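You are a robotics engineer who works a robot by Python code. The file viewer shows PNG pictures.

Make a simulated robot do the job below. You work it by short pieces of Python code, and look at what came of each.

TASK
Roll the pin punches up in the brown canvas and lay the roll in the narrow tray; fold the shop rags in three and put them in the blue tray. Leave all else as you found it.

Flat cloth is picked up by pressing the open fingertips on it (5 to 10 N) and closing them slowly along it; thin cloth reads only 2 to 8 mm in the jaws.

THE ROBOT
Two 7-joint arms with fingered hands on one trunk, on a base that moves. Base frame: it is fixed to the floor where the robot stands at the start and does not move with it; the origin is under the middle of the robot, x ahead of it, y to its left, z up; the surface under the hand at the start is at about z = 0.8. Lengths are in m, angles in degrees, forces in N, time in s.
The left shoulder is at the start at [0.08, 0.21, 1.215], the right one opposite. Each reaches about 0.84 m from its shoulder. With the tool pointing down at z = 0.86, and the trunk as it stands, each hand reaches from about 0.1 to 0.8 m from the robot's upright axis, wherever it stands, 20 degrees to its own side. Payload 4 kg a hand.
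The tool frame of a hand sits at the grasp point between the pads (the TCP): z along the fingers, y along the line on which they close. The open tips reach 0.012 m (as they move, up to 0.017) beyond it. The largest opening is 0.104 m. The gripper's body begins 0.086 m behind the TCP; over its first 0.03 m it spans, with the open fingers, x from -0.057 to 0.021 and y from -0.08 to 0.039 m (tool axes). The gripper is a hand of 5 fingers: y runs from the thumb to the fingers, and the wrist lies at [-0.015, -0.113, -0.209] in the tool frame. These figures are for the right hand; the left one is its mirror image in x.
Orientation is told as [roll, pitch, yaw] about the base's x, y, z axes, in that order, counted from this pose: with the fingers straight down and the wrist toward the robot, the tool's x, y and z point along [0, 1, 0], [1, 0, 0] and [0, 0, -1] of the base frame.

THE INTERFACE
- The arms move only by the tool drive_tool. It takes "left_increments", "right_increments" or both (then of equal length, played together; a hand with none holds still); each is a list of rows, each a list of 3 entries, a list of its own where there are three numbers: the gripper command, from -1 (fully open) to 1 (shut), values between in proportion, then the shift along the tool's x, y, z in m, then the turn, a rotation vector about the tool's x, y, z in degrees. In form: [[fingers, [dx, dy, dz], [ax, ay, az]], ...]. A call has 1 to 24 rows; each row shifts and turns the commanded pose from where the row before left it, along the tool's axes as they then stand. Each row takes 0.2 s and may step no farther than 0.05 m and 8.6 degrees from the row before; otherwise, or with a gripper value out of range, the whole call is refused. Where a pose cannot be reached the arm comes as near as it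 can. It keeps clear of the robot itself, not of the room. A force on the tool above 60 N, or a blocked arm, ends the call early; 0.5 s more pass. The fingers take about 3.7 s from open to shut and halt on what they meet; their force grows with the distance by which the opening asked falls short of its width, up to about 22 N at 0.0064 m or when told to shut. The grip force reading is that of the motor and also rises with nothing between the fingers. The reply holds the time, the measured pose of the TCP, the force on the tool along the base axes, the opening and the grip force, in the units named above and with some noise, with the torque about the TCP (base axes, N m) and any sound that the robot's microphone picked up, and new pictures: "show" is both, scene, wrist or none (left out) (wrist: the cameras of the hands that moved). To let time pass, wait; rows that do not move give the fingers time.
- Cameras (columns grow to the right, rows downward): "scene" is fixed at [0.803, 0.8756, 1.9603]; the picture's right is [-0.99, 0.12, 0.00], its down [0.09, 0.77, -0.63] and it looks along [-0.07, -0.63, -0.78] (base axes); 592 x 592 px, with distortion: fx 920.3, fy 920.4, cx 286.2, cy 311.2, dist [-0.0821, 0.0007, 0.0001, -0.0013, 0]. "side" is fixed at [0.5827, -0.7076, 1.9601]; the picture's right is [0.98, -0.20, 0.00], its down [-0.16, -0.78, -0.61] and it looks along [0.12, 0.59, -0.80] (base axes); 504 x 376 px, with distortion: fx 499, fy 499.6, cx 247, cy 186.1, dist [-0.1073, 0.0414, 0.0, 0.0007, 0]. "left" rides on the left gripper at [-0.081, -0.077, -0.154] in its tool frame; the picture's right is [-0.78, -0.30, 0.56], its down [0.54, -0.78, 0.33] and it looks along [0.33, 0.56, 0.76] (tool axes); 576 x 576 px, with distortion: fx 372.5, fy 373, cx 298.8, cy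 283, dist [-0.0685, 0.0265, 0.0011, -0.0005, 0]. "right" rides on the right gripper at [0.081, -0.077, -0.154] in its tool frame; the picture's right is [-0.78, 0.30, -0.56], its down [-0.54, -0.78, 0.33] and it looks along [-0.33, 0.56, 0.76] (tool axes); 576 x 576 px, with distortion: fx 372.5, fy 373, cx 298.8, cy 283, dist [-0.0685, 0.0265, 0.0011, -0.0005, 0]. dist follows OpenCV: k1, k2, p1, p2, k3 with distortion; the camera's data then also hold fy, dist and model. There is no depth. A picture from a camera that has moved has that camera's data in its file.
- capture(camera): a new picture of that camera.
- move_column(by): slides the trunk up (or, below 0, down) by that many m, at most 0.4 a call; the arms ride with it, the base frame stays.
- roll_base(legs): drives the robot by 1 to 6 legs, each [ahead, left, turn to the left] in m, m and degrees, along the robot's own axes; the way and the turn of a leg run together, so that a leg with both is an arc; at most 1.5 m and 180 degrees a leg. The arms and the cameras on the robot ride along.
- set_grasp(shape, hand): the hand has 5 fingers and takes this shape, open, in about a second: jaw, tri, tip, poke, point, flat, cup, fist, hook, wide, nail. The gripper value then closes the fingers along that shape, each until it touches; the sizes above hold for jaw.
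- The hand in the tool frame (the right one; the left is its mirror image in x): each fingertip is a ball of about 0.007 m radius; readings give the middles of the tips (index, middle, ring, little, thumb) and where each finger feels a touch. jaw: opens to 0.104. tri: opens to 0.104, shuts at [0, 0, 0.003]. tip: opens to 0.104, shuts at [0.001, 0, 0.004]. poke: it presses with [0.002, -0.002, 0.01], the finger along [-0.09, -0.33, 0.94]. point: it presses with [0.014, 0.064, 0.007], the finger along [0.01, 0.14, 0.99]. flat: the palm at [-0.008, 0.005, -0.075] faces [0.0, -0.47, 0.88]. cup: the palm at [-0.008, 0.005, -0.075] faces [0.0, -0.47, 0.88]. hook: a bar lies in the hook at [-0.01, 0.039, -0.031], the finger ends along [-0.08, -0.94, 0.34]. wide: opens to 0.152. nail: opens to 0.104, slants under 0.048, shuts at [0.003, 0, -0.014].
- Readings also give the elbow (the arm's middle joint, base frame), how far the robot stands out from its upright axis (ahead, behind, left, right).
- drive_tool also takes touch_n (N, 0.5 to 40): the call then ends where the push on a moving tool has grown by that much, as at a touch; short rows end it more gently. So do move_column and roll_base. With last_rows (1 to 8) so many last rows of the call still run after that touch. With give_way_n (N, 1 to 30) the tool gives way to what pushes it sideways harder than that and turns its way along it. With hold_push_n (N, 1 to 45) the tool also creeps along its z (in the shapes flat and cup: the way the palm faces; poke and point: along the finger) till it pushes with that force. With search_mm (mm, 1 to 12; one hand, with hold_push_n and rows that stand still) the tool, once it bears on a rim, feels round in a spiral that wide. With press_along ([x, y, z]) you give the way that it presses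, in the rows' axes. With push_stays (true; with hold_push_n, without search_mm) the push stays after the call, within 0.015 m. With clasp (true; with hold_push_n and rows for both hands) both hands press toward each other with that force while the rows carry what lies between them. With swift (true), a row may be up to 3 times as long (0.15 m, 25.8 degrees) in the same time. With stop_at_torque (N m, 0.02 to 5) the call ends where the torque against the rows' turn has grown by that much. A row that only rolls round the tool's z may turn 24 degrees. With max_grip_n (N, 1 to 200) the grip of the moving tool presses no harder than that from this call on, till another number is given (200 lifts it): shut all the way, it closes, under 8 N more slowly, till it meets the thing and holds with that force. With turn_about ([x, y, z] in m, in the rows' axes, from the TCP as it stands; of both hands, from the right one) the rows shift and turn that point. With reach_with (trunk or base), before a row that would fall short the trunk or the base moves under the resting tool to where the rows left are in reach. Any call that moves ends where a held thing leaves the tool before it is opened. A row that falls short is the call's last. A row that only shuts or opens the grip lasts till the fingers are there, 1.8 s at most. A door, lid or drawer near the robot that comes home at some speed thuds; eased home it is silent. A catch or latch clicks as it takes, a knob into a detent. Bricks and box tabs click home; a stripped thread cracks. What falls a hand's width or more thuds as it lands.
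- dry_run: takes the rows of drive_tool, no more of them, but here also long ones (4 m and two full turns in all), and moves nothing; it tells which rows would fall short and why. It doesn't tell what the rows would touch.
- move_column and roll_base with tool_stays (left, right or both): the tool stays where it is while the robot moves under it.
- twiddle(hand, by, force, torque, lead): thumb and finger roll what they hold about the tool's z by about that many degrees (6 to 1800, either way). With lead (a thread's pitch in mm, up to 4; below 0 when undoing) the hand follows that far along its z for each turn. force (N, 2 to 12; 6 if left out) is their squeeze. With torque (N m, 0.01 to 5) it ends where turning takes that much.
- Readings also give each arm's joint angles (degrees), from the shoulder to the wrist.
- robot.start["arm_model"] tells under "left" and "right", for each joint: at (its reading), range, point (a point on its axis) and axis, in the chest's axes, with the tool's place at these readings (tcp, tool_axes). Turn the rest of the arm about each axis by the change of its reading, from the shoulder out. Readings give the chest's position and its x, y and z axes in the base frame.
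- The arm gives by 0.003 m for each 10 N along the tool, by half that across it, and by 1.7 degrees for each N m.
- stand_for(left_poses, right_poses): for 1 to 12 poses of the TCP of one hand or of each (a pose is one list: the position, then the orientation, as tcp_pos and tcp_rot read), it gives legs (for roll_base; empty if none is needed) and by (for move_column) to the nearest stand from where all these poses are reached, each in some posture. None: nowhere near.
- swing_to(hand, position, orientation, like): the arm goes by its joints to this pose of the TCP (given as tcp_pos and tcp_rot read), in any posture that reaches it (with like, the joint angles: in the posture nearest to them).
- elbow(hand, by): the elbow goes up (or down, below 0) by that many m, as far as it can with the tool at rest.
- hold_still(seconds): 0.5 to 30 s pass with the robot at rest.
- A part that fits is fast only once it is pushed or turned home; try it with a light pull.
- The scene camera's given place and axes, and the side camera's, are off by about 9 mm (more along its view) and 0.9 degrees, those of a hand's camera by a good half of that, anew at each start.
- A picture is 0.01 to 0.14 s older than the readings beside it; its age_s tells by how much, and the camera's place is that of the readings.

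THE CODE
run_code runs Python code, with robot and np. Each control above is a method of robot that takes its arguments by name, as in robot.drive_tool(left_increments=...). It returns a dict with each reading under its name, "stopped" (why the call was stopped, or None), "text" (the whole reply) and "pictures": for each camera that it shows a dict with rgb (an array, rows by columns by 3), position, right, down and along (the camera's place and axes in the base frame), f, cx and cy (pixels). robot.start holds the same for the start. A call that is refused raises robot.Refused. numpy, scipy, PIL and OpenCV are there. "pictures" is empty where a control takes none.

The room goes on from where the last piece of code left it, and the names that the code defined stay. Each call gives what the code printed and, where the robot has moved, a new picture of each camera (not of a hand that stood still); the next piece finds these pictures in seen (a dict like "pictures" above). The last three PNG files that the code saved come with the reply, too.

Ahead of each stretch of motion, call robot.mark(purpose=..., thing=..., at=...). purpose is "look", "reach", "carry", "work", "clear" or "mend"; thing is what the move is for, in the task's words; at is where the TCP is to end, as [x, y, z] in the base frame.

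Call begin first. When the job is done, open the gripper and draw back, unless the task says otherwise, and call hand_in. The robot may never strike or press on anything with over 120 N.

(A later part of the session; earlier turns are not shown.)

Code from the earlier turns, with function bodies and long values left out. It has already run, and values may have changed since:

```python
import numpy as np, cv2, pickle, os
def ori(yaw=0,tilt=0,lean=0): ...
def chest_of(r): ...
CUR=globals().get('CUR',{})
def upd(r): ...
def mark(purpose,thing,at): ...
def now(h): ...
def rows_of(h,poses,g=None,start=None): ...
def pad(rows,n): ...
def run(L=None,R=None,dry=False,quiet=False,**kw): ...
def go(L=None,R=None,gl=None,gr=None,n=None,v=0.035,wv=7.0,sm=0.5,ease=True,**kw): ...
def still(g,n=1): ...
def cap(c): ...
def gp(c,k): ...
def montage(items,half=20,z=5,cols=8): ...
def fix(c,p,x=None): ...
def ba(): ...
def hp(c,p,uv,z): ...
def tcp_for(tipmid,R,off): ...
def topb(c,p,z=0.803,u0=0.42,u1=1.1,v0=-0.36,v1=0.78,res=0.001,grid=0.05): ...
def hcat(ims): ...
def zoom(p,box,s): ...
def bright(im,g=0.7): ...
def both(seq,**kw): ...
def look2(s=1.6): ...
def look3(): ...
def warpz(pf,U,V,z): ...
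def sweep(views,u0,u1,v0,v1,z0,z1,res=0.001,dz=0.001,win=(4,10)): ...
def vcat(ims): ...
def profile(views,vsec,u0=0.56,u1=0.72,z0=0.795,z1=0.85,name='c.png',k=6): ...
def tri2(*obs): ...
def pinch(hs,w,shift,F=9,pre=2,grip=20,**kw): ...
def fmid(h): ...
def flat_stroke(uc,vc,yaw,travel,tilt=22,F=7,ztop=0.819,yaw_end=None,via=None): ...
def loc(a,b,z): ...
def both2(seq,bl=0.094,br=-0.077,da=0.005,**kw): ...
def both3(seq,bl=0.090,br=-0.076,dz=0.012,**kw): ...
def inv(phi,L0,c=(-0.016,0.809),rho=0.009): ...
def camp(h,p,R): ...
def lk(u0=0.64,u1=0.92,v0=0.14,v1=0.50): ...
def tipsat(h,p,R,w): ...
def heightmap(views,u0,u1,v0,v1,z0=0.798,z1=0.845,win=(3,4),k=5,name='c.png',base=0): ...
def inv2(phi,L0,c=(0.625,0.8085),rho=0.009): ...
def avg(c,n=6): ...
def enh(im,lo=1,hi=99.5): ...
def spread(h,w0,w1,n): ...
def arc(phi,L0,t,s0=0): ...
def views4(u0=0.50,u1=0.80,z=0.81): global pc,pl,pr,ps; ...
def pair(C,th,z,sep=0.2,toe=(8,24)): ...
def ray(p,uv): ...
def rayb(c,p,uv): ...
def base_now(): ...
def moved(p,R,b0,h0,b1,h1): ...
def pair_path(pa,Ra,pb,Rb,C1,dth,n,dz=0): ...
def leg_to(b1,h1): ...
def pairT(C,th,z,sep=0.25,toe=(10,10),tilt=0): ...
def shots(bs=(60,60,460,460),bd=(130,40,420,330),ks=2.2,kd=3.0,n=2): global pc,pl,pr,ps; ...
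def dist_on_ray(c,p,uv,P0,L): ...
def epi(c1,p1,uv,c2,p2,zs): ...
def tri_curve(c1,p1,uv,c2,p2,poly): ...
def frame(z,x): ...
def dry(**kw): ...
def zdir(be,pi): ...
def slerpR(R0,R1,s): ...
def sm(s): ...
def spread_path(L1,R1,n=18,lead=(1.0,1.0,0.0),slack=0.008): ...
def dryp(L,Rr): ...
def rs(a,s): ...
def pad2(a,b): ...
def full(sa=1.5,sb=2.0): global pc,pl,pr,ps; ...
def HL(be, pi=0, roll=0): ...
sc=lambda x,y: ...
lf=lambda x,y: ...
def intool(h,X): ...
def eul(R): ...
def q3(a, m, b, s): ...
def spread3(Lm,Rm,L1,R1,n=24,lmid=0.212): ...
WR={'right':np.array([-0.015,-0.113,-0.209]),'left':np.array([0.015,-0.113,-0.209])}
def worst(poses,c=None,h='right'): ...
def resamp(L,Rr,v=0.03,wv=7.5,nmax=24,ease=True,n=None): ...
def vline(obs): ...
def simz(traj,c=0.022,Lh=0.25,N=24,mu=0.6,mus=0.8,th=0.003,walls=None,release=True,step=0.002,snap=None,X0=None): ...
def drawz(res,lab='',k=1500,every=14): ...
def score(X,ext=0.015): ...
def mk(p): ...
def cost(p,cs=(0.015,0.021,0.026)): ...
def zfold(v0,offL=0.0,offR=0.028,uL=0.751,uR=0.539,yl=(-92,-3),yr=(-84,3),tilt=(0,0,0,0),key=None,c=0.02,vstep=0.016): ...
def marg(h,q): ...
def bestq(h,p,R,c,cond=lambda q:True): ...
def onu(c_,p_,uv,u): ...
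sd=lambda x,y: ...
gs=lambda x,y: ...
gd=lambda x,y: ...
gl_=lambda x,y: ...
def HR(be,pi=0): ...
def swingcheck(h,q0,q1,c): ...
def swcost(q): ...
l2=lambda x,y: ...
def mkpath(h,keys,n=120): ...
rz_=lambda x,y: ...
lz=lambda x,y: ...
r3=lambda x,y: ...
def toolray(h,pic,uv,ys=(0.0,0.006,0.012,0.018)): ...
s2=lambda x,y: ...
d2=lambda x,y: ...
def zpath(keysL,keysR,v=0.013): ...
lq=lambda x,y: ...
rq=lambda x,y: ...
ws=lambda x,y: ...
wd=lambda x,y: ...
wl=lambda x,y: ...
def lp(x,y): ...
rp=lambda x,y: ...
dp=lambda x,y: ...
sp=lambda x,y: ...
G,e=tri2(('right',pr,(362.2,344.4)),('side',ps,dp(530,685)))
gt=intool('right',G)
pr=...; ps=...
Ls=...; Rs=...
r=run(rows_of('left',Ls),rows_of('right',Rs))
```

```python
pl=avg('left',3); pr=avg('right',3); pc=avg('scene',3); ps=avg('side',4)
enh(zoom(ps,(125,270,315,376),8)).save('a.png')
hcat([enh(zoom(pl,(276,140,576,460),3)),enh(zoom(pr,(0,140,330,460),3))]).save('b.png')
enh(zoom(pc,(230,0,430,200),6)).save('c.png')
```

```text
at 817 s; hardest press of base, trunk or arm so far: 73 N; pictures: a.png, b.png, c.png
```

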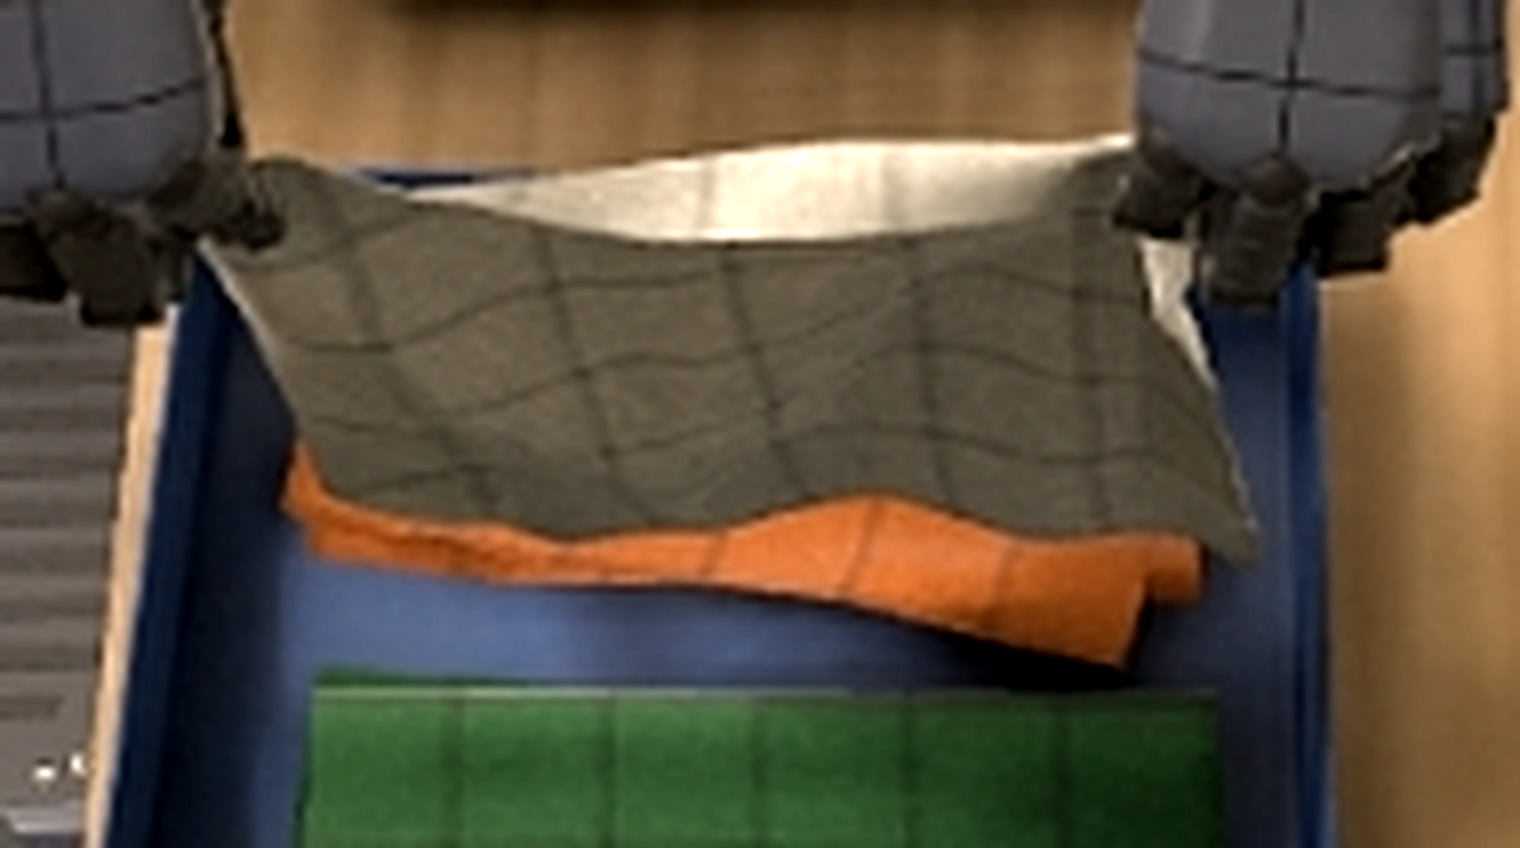

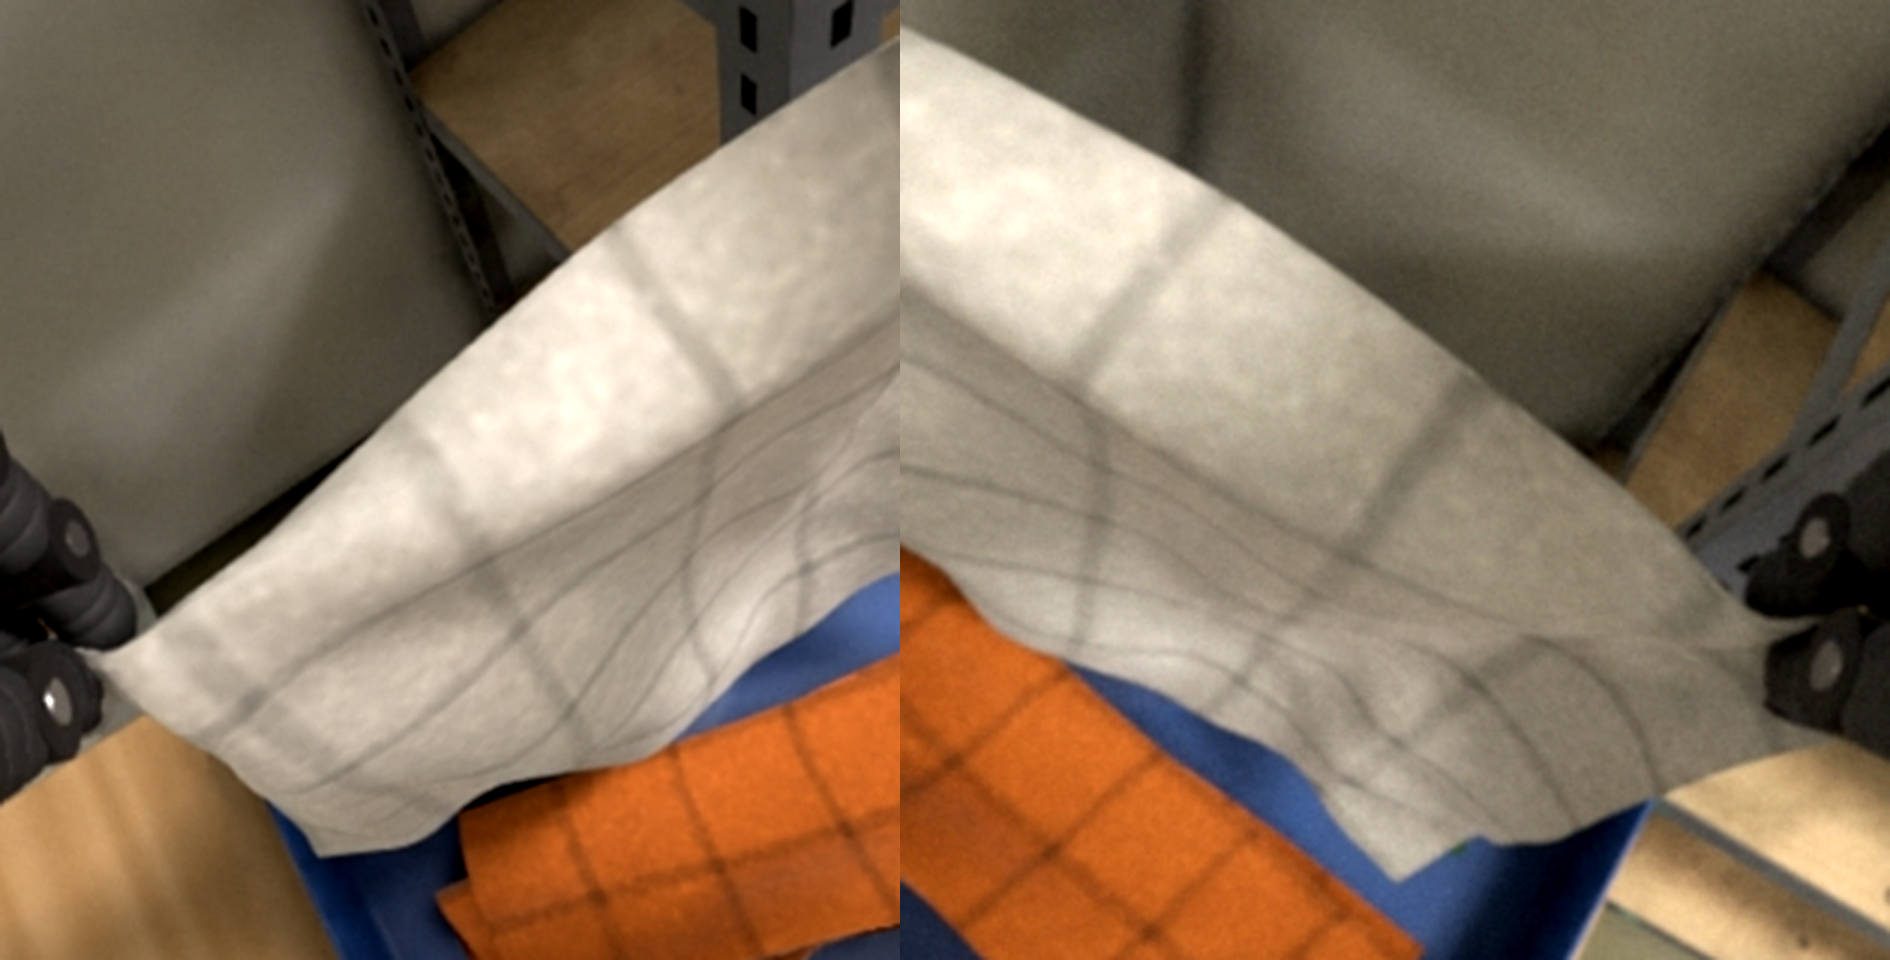

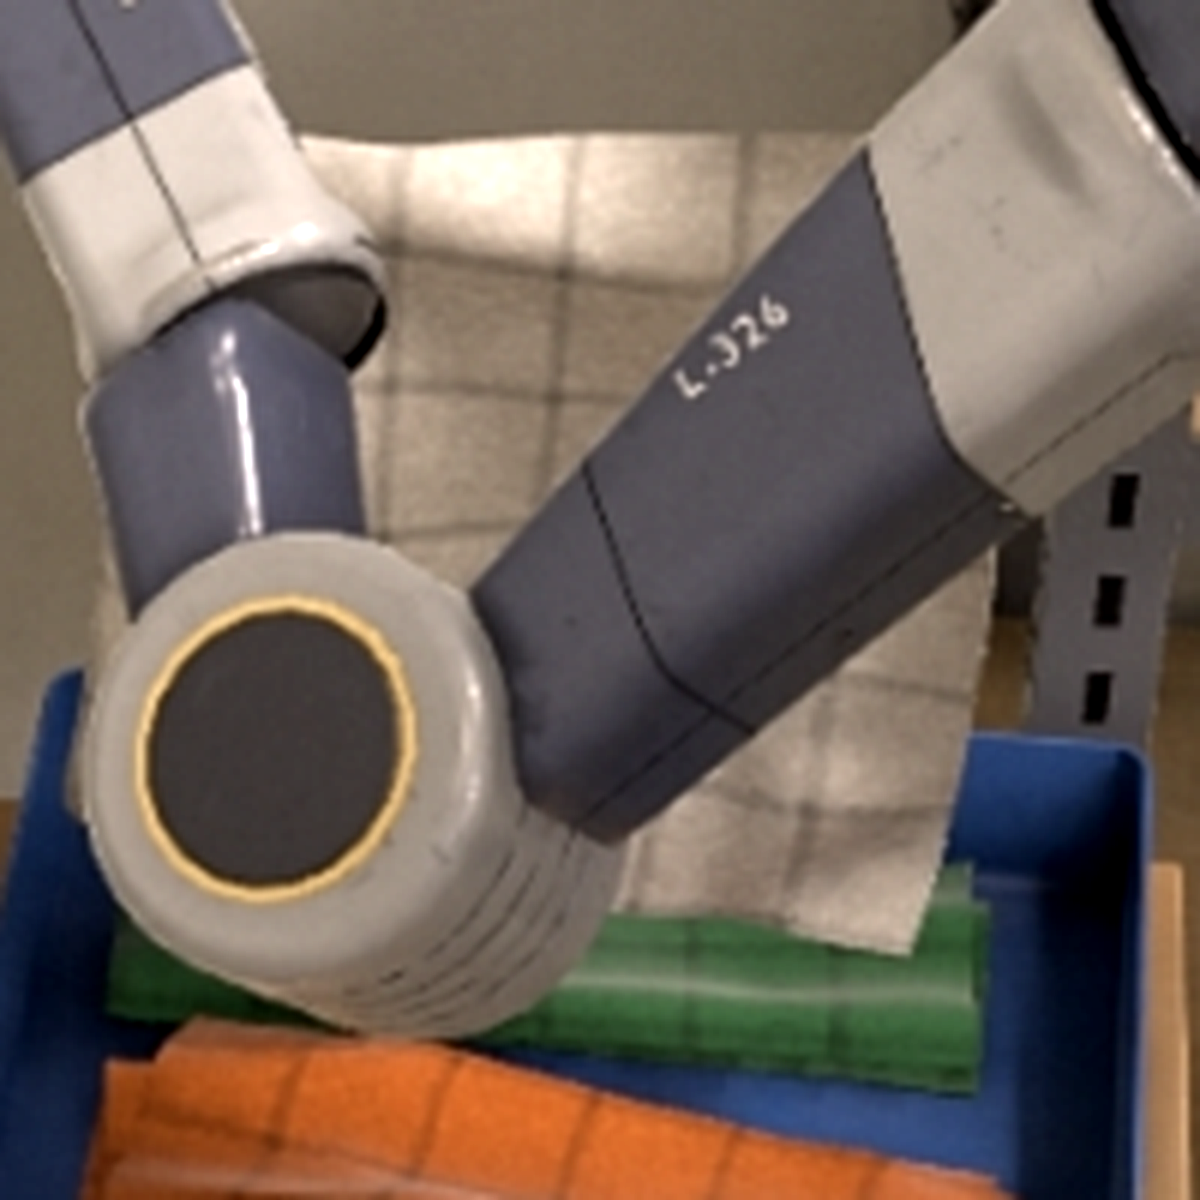

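```python
dp=lambda x,y:(125+x/8,270+y/8); sp=lambda x,y:(230+x/6,y/6); lp=lambda x,y:(276+x/3,140+y/3); rp=lambda x,y:((x-900)/3,140+y/3)
for nm,o in dict(BL=[('left',pl,lp(320,856)),('side',ps,dp(1256,565))],BR=[('right',pr,rp(1397,882)),('scene',pc,sp(912,955))],
  B2=[('left',pl,lp(578,772)),('side',ps,dp(950,505))],B3=[('left',pl,lp(712,690)),('side',ps,dp(800,510))],B4=[('left',pl,lp(803,630)),('side',ps,dp(655,530))],B4r=[('right',pr,rp(1222,715)),('side',ps,dp(655,530))],
  T3=[('left',pl,lp(615,232)),('right',pr,rp(905,35))],T3s=[('left',pl,lp(615,232)),('side',ps,dp(728,243))],T2=[('left',pl,lp(400,412)),('side',ps,dp(912,235))],T4=[('right',pr,rp(1465,372)),('side',ps,dp(545,228))],T3r=[('right',pr,rp(1220,195)),('side',ps,dp(728,243))]).items():
    X,e=tri2(*o); print(nm,X.round(4),e)
# green's outline
for nm,uv in dict(gNL=dp(1218,692),gNR=dp(313,690)).items(): print(nm,hp('side',ps,uv,0.815).round(3))
for nm,uv in dict(gNL=sp(108,1015),gNR=sp(978,1092),gFR=sp(972,865),gR2=sp(990,905)).items(): print(nm,hp('scene',pc,uv,0.808).round(3),hp('scene',pc,uv,0.82).round(3))
```

```text
BL [ 0.795  -0.2162  0.8882] [0.0024, 0.0024]
BR [ 0.5453 -0.1823  0.8864] [0.0016, 0.0016]
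B2 [ 0.708  -0.1963  0.8858] [0.0001, 0.0001]
B3 [ 0.6623 -0.1965  0.8869] [0.0038, 0.0038]
B4 [ 0.6242 -0.1986  0.878 ] [0.0006, 0.0006]
B4r [ 0.6233 -0.2006  0.8819] [0.0018, 0.0018]
T3 [ 0.6656 -0.1926  1.1771] [0.0009, 0.0009]
T3s [ 0.654  -0.2221  1.1257] [0.0041, 0.0041]
T2 [ 0.6965 -0.22    1.1207] [0.0033, 0.0033]
T4 [ 0.6128 -0.2202  1.1276] [0.0035, 0.0035]
T3r [ 0.6556 -0.2239  1.1245] [0.0024, 0.0024]
gNL [ 0.785 -0.229  0.815]
gNR [ 0.521 -0.222  0.815]
gNL [ 0.783 -0.227  0.808] [ 0.782 -0.214  0.82 ]
gNR [ 0.518 -0.21   0.808] [ 0.519 -0.197  0.82 ]
gFR [ 0.518 -0.313  0.808] [ 0.52  -0.299  0.82 ]
gR2 [ 0.513 -0.295  0.808] [ 0.514 -0.281  0.82 ]
at 817 s; hardest press of base, trunk or arm so far: 73 N; pictures: none, as the robot has not moved
```

```python
def zkeys(v0,zf,uL,uR,dzL=0.0,dz=0.0,x0=0.015,yl=-96,yr=-86,t1=18,x1=0.09,x2=-0.025,x3=0.060,h3=0.05):
    K=[(x0,0.262,0),(x0+0.014,0.242,3),(x1,0.171,t1),(x2,0.08,0),(x3,h3,5)]
    KL=[([uL,v0-x,zf+h+dz+dzL*(1 if i<3 else 0.5 if i==3 else 0)],(yl,t,-5)) for i,(x,h,t) in enumerate(K)]
    KR=[([uR,v0-x,zf+h+dz],(yr,t,5)) for x,h,t in K]
    return KL,KR
for dz in (0.0,0.045,0.06):
    KL,KR=zkeys(-0.22,0.818,0.762,0.538,dzL=-0.004,dz=dz)
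    L=[(np.array(p),ori(*e)) for p,e in KL]; Rr=[(np.array(p),ori(*e)) for p,e in KR]
    c=chest_of(CUR)
    print(dz,dryp(L,Rr),worst(Rr).round(3))
```

```text
0.0 OK [-0.195 -0.192 -0.165 -0.133 -0.1  ]
0.045 OK [-0.2   -0.198 -0.181 -0.154 -0.141]
0.06 OK [-0.201 -0.2   -0.185 -0.159 -0.15 ]
at 817 s; hardest press of base, trunk or arm so far: 73 N; pictures: scene, side
```

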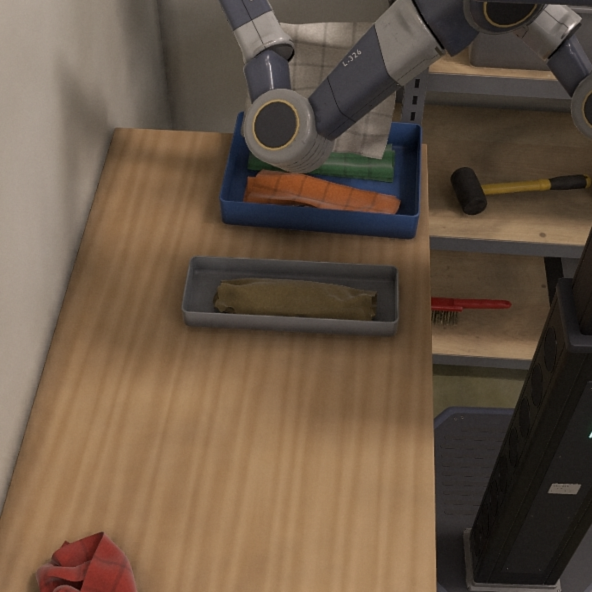

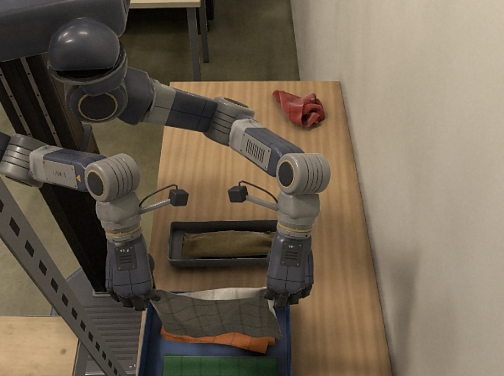

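```python
mark('carry','white shop rag',[0.65,-0.235,1.08])
r=robot.move_column(by=-0.045); upd(r); assert r['stopped'] is None
KL,KR=zkeys(-0.22,0.818,0.762,0.538,dzL=-0.004)
L,Rr=zpath(KL[:1],KR[:1],v=0.01)
r=run(rows_of('left',L),rows_of('right',Rr)); assert r['stopped'] is None
pl=cap('left'); pr=cap('right'); pc=cap('scene'); ps=avg('side',2)
enh(zoom(ps,(125,270,315,376),8)).save('a.png')
hcat([enh(zoom(pl,(276,140,576,460),3)),enh(zoom(pr,(0,140,330,460),3))]).save('b.png')
enh(zoom(pc,(230,20,430,220),6)).save('c.png')
```

```text
rows 4 load 0.87
t 820.9 stopped None
  left p [ 0.7625 -0.2355  1.0758] lean,tilt,yaw [ -5.2  -0.3 -96. ] F [-2.1  2.5 -0.2] w 0.0 gf 18.6 q [-80. -56. 116.  88.  76. -81. -30.] el [0.69 0.13 1.17]
  right p [ 0.5387 -0.2349  1.0791] lean,tilt,yaw [  4.9  -0.2 -86. ] F [1.5 0.7 1.2] w 0.0 gf 16.3 q [-82.  56.  29.  60. -52. -84.  51.] el [0.27 0.04 1.16]
  > stops so far: 3
at 822 s; hardest press of base, trunk or arm so far: 73 N; pictures: scene, right, left, side, a.png, b.png, c.png
```

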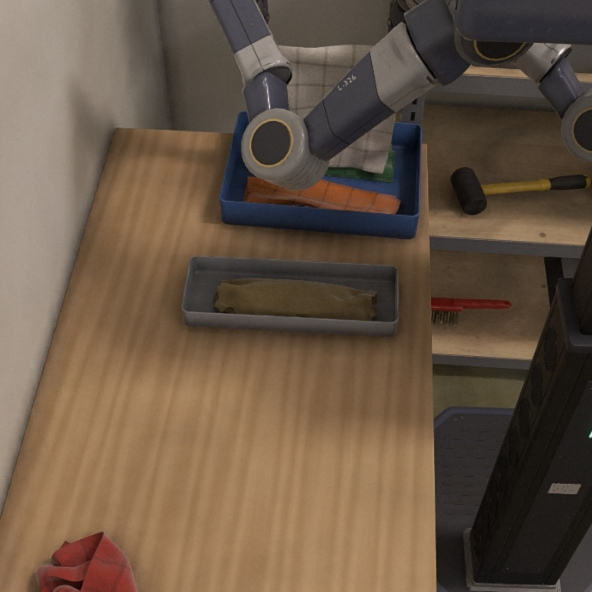

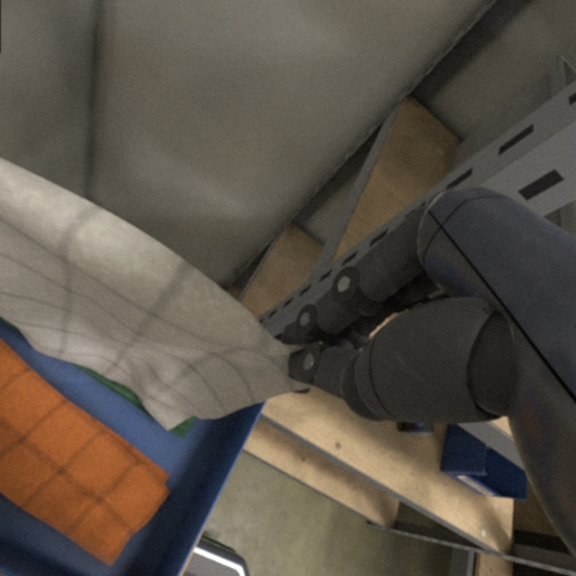

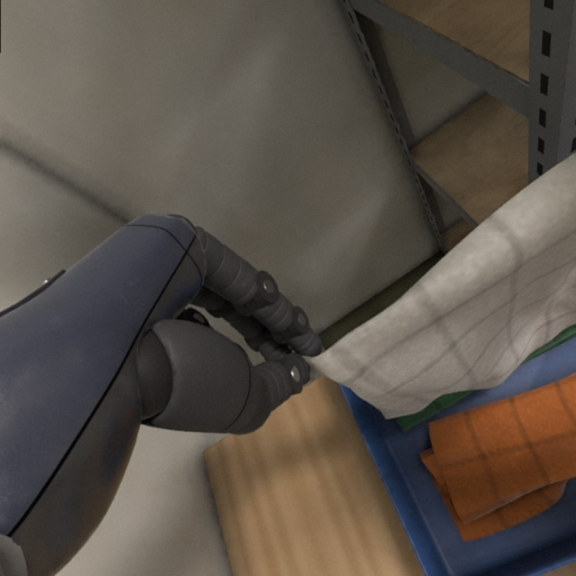

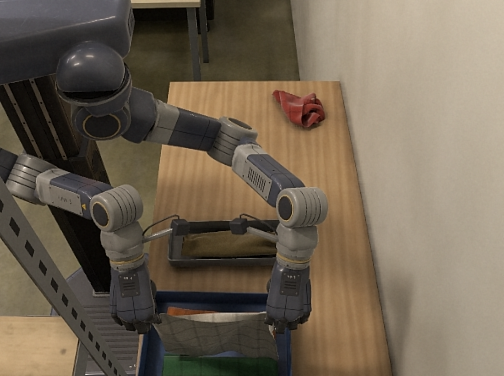

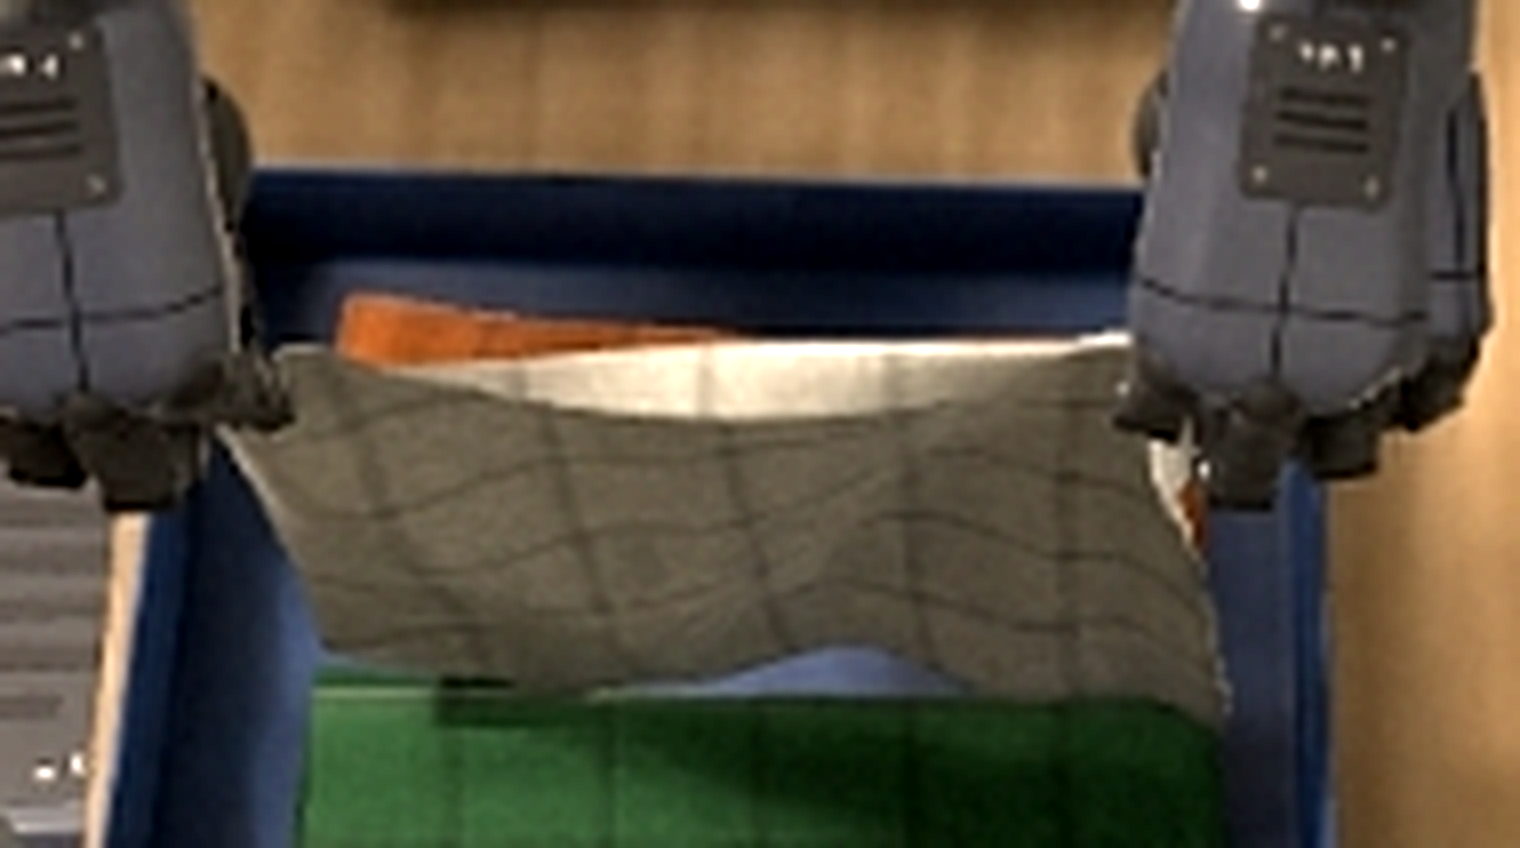

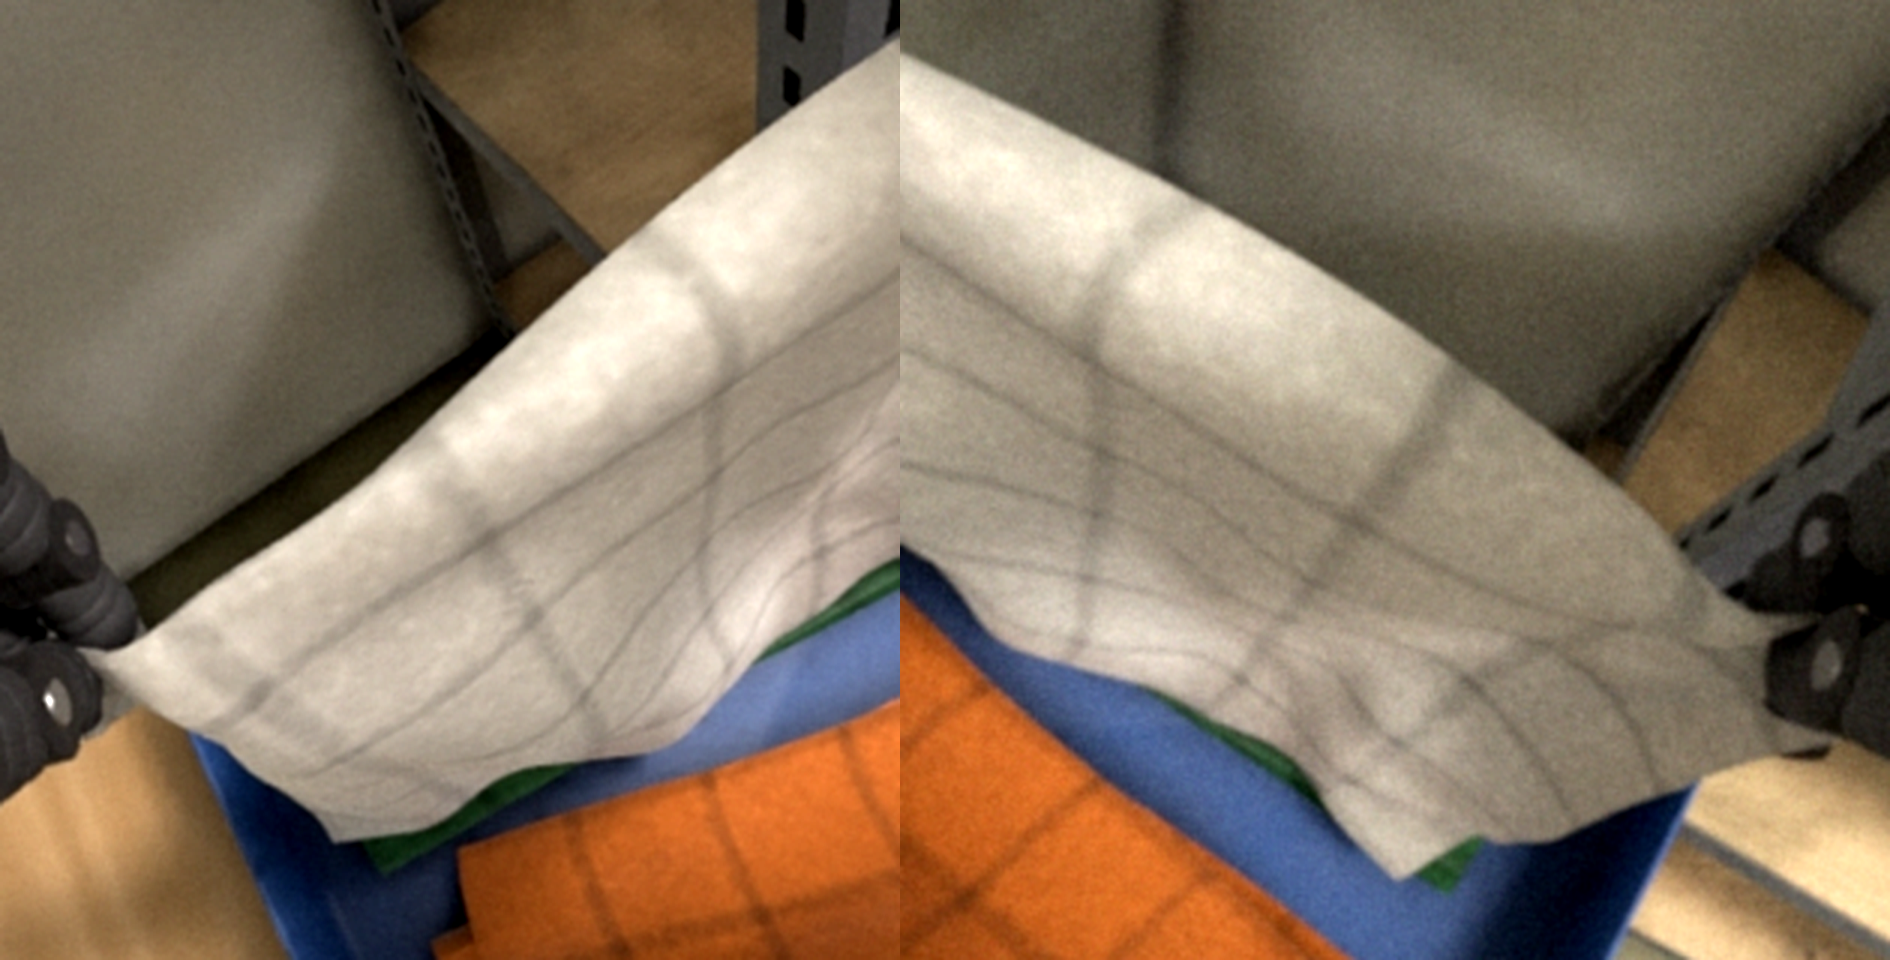

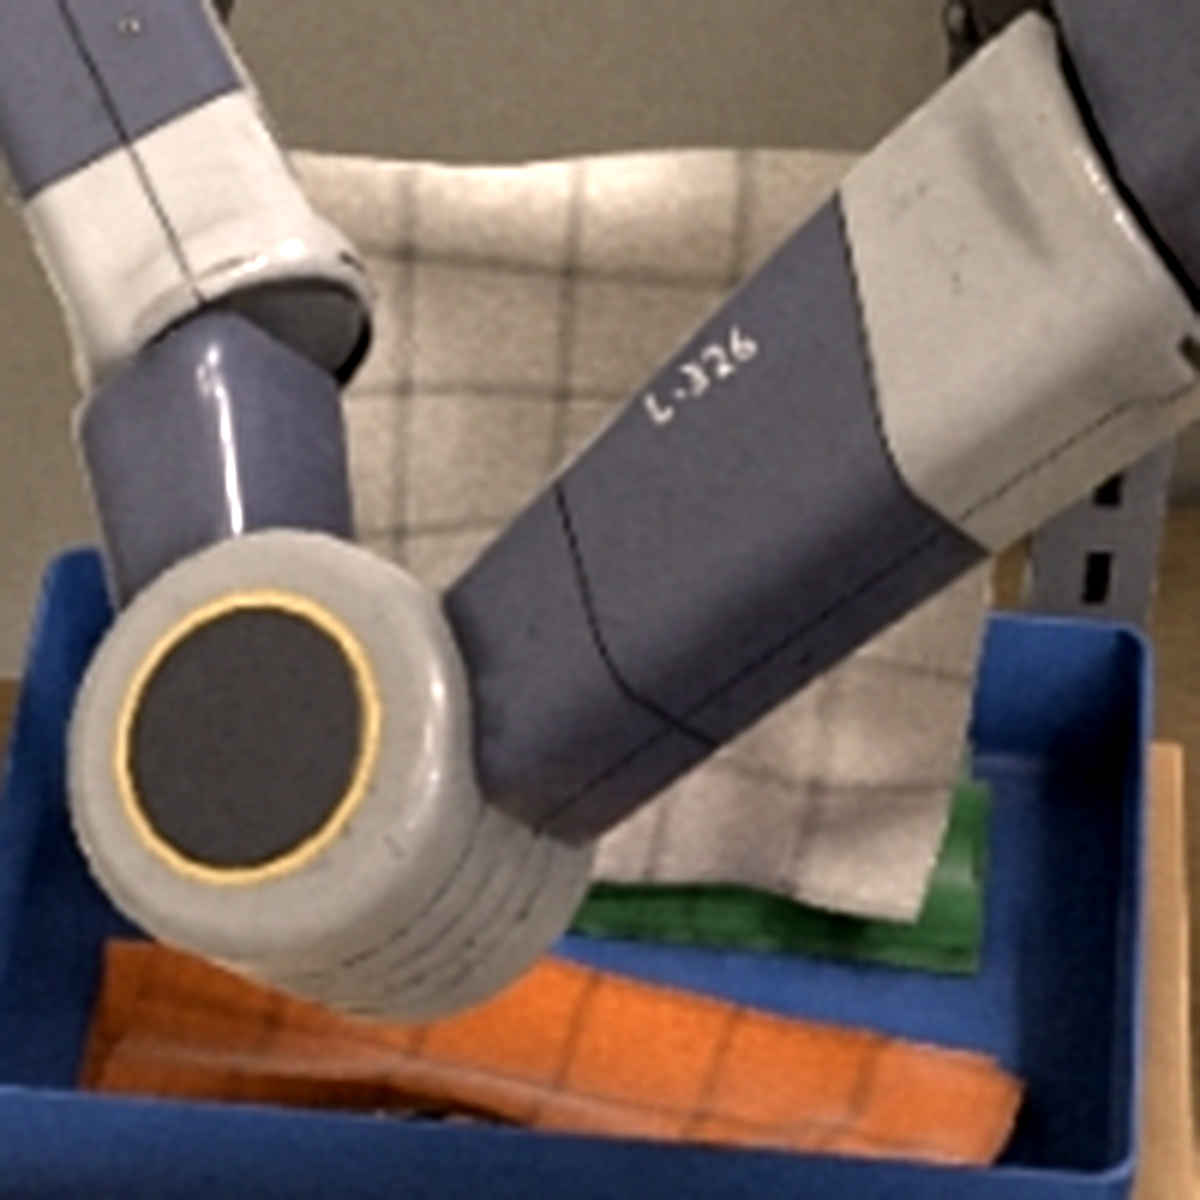

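```python
v0=-0.222; zf=0.818; uL,uR=0.762,0.538
def kk(K,dl):
    return [([uL,v0-x,zf+h+d],(-96,t,-5)) for (x,h,t),d in zip(K,dl)],[([uR,v0-x,zf+h],(-86,t,5)) for x,h,t in K]
KL,KR=kk([(0.022,0.255,0),(0.036,0.237,4),(0.089,0.170,18)],[-0.004,-0.004,-0.004])
L,Rr=zpath(KL,KR,v=0.012)
print(dryp(L,Rr),worst(Rr).round(3))
mark('work','white shop rag',[0.65,v0-0.089,zf+0.17])
r=run(rows_of('left',L),rows_of('right',Rr)); assert r['stopped'] is None
pl=cap('left'); pr=cap('right'); pc=cap('scene'); ps=avg('side',2)
enh(zoom(ps,(125,270,315,376),8)).save('a.png')
hcat([enh(zoom(pl,(276,140,576,576),2.7)),enh(zoom(pr,(0,140,330,576),2.7))]).save('b.png')
enh(zoom(pc,(230,20,430,220),6)).save('c.png')
```

```text
rows 11 load 0.99
OK [-0.2   -0.2   -0.199 -0.197 -0.196 -0.194 -0.192 -0.189 -0.186 -0.183 -0.181]
t 824.8 stopped None
  left p [ 0.7622 -0.3109  0.9836] lean,tilt,yaw [ -4.7  18.  -95.9] F [-1.6  2.7 -0.4] w 0.0 gf 18.1 q [-85. -40. 118.  74.  80. -60. -54.] el [0.63 0.1  1.11]
  right p [ 0.5377 -0.3107  0.9881] lean,tilt,yaw [  4.9  18.  -85.9] F [ 2.4 -0.7  1.2] w 0.0 gf 15.9 q [-75.  46.  21.  47. -63. -60.  70.] el [0.23 0.01 1.12]
  > stops so far: 3
at 825 s; hardest press of base, trunk or arm so far: 73 N; pictures: scene, right, left, side, a.png, b.png, c.png
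```

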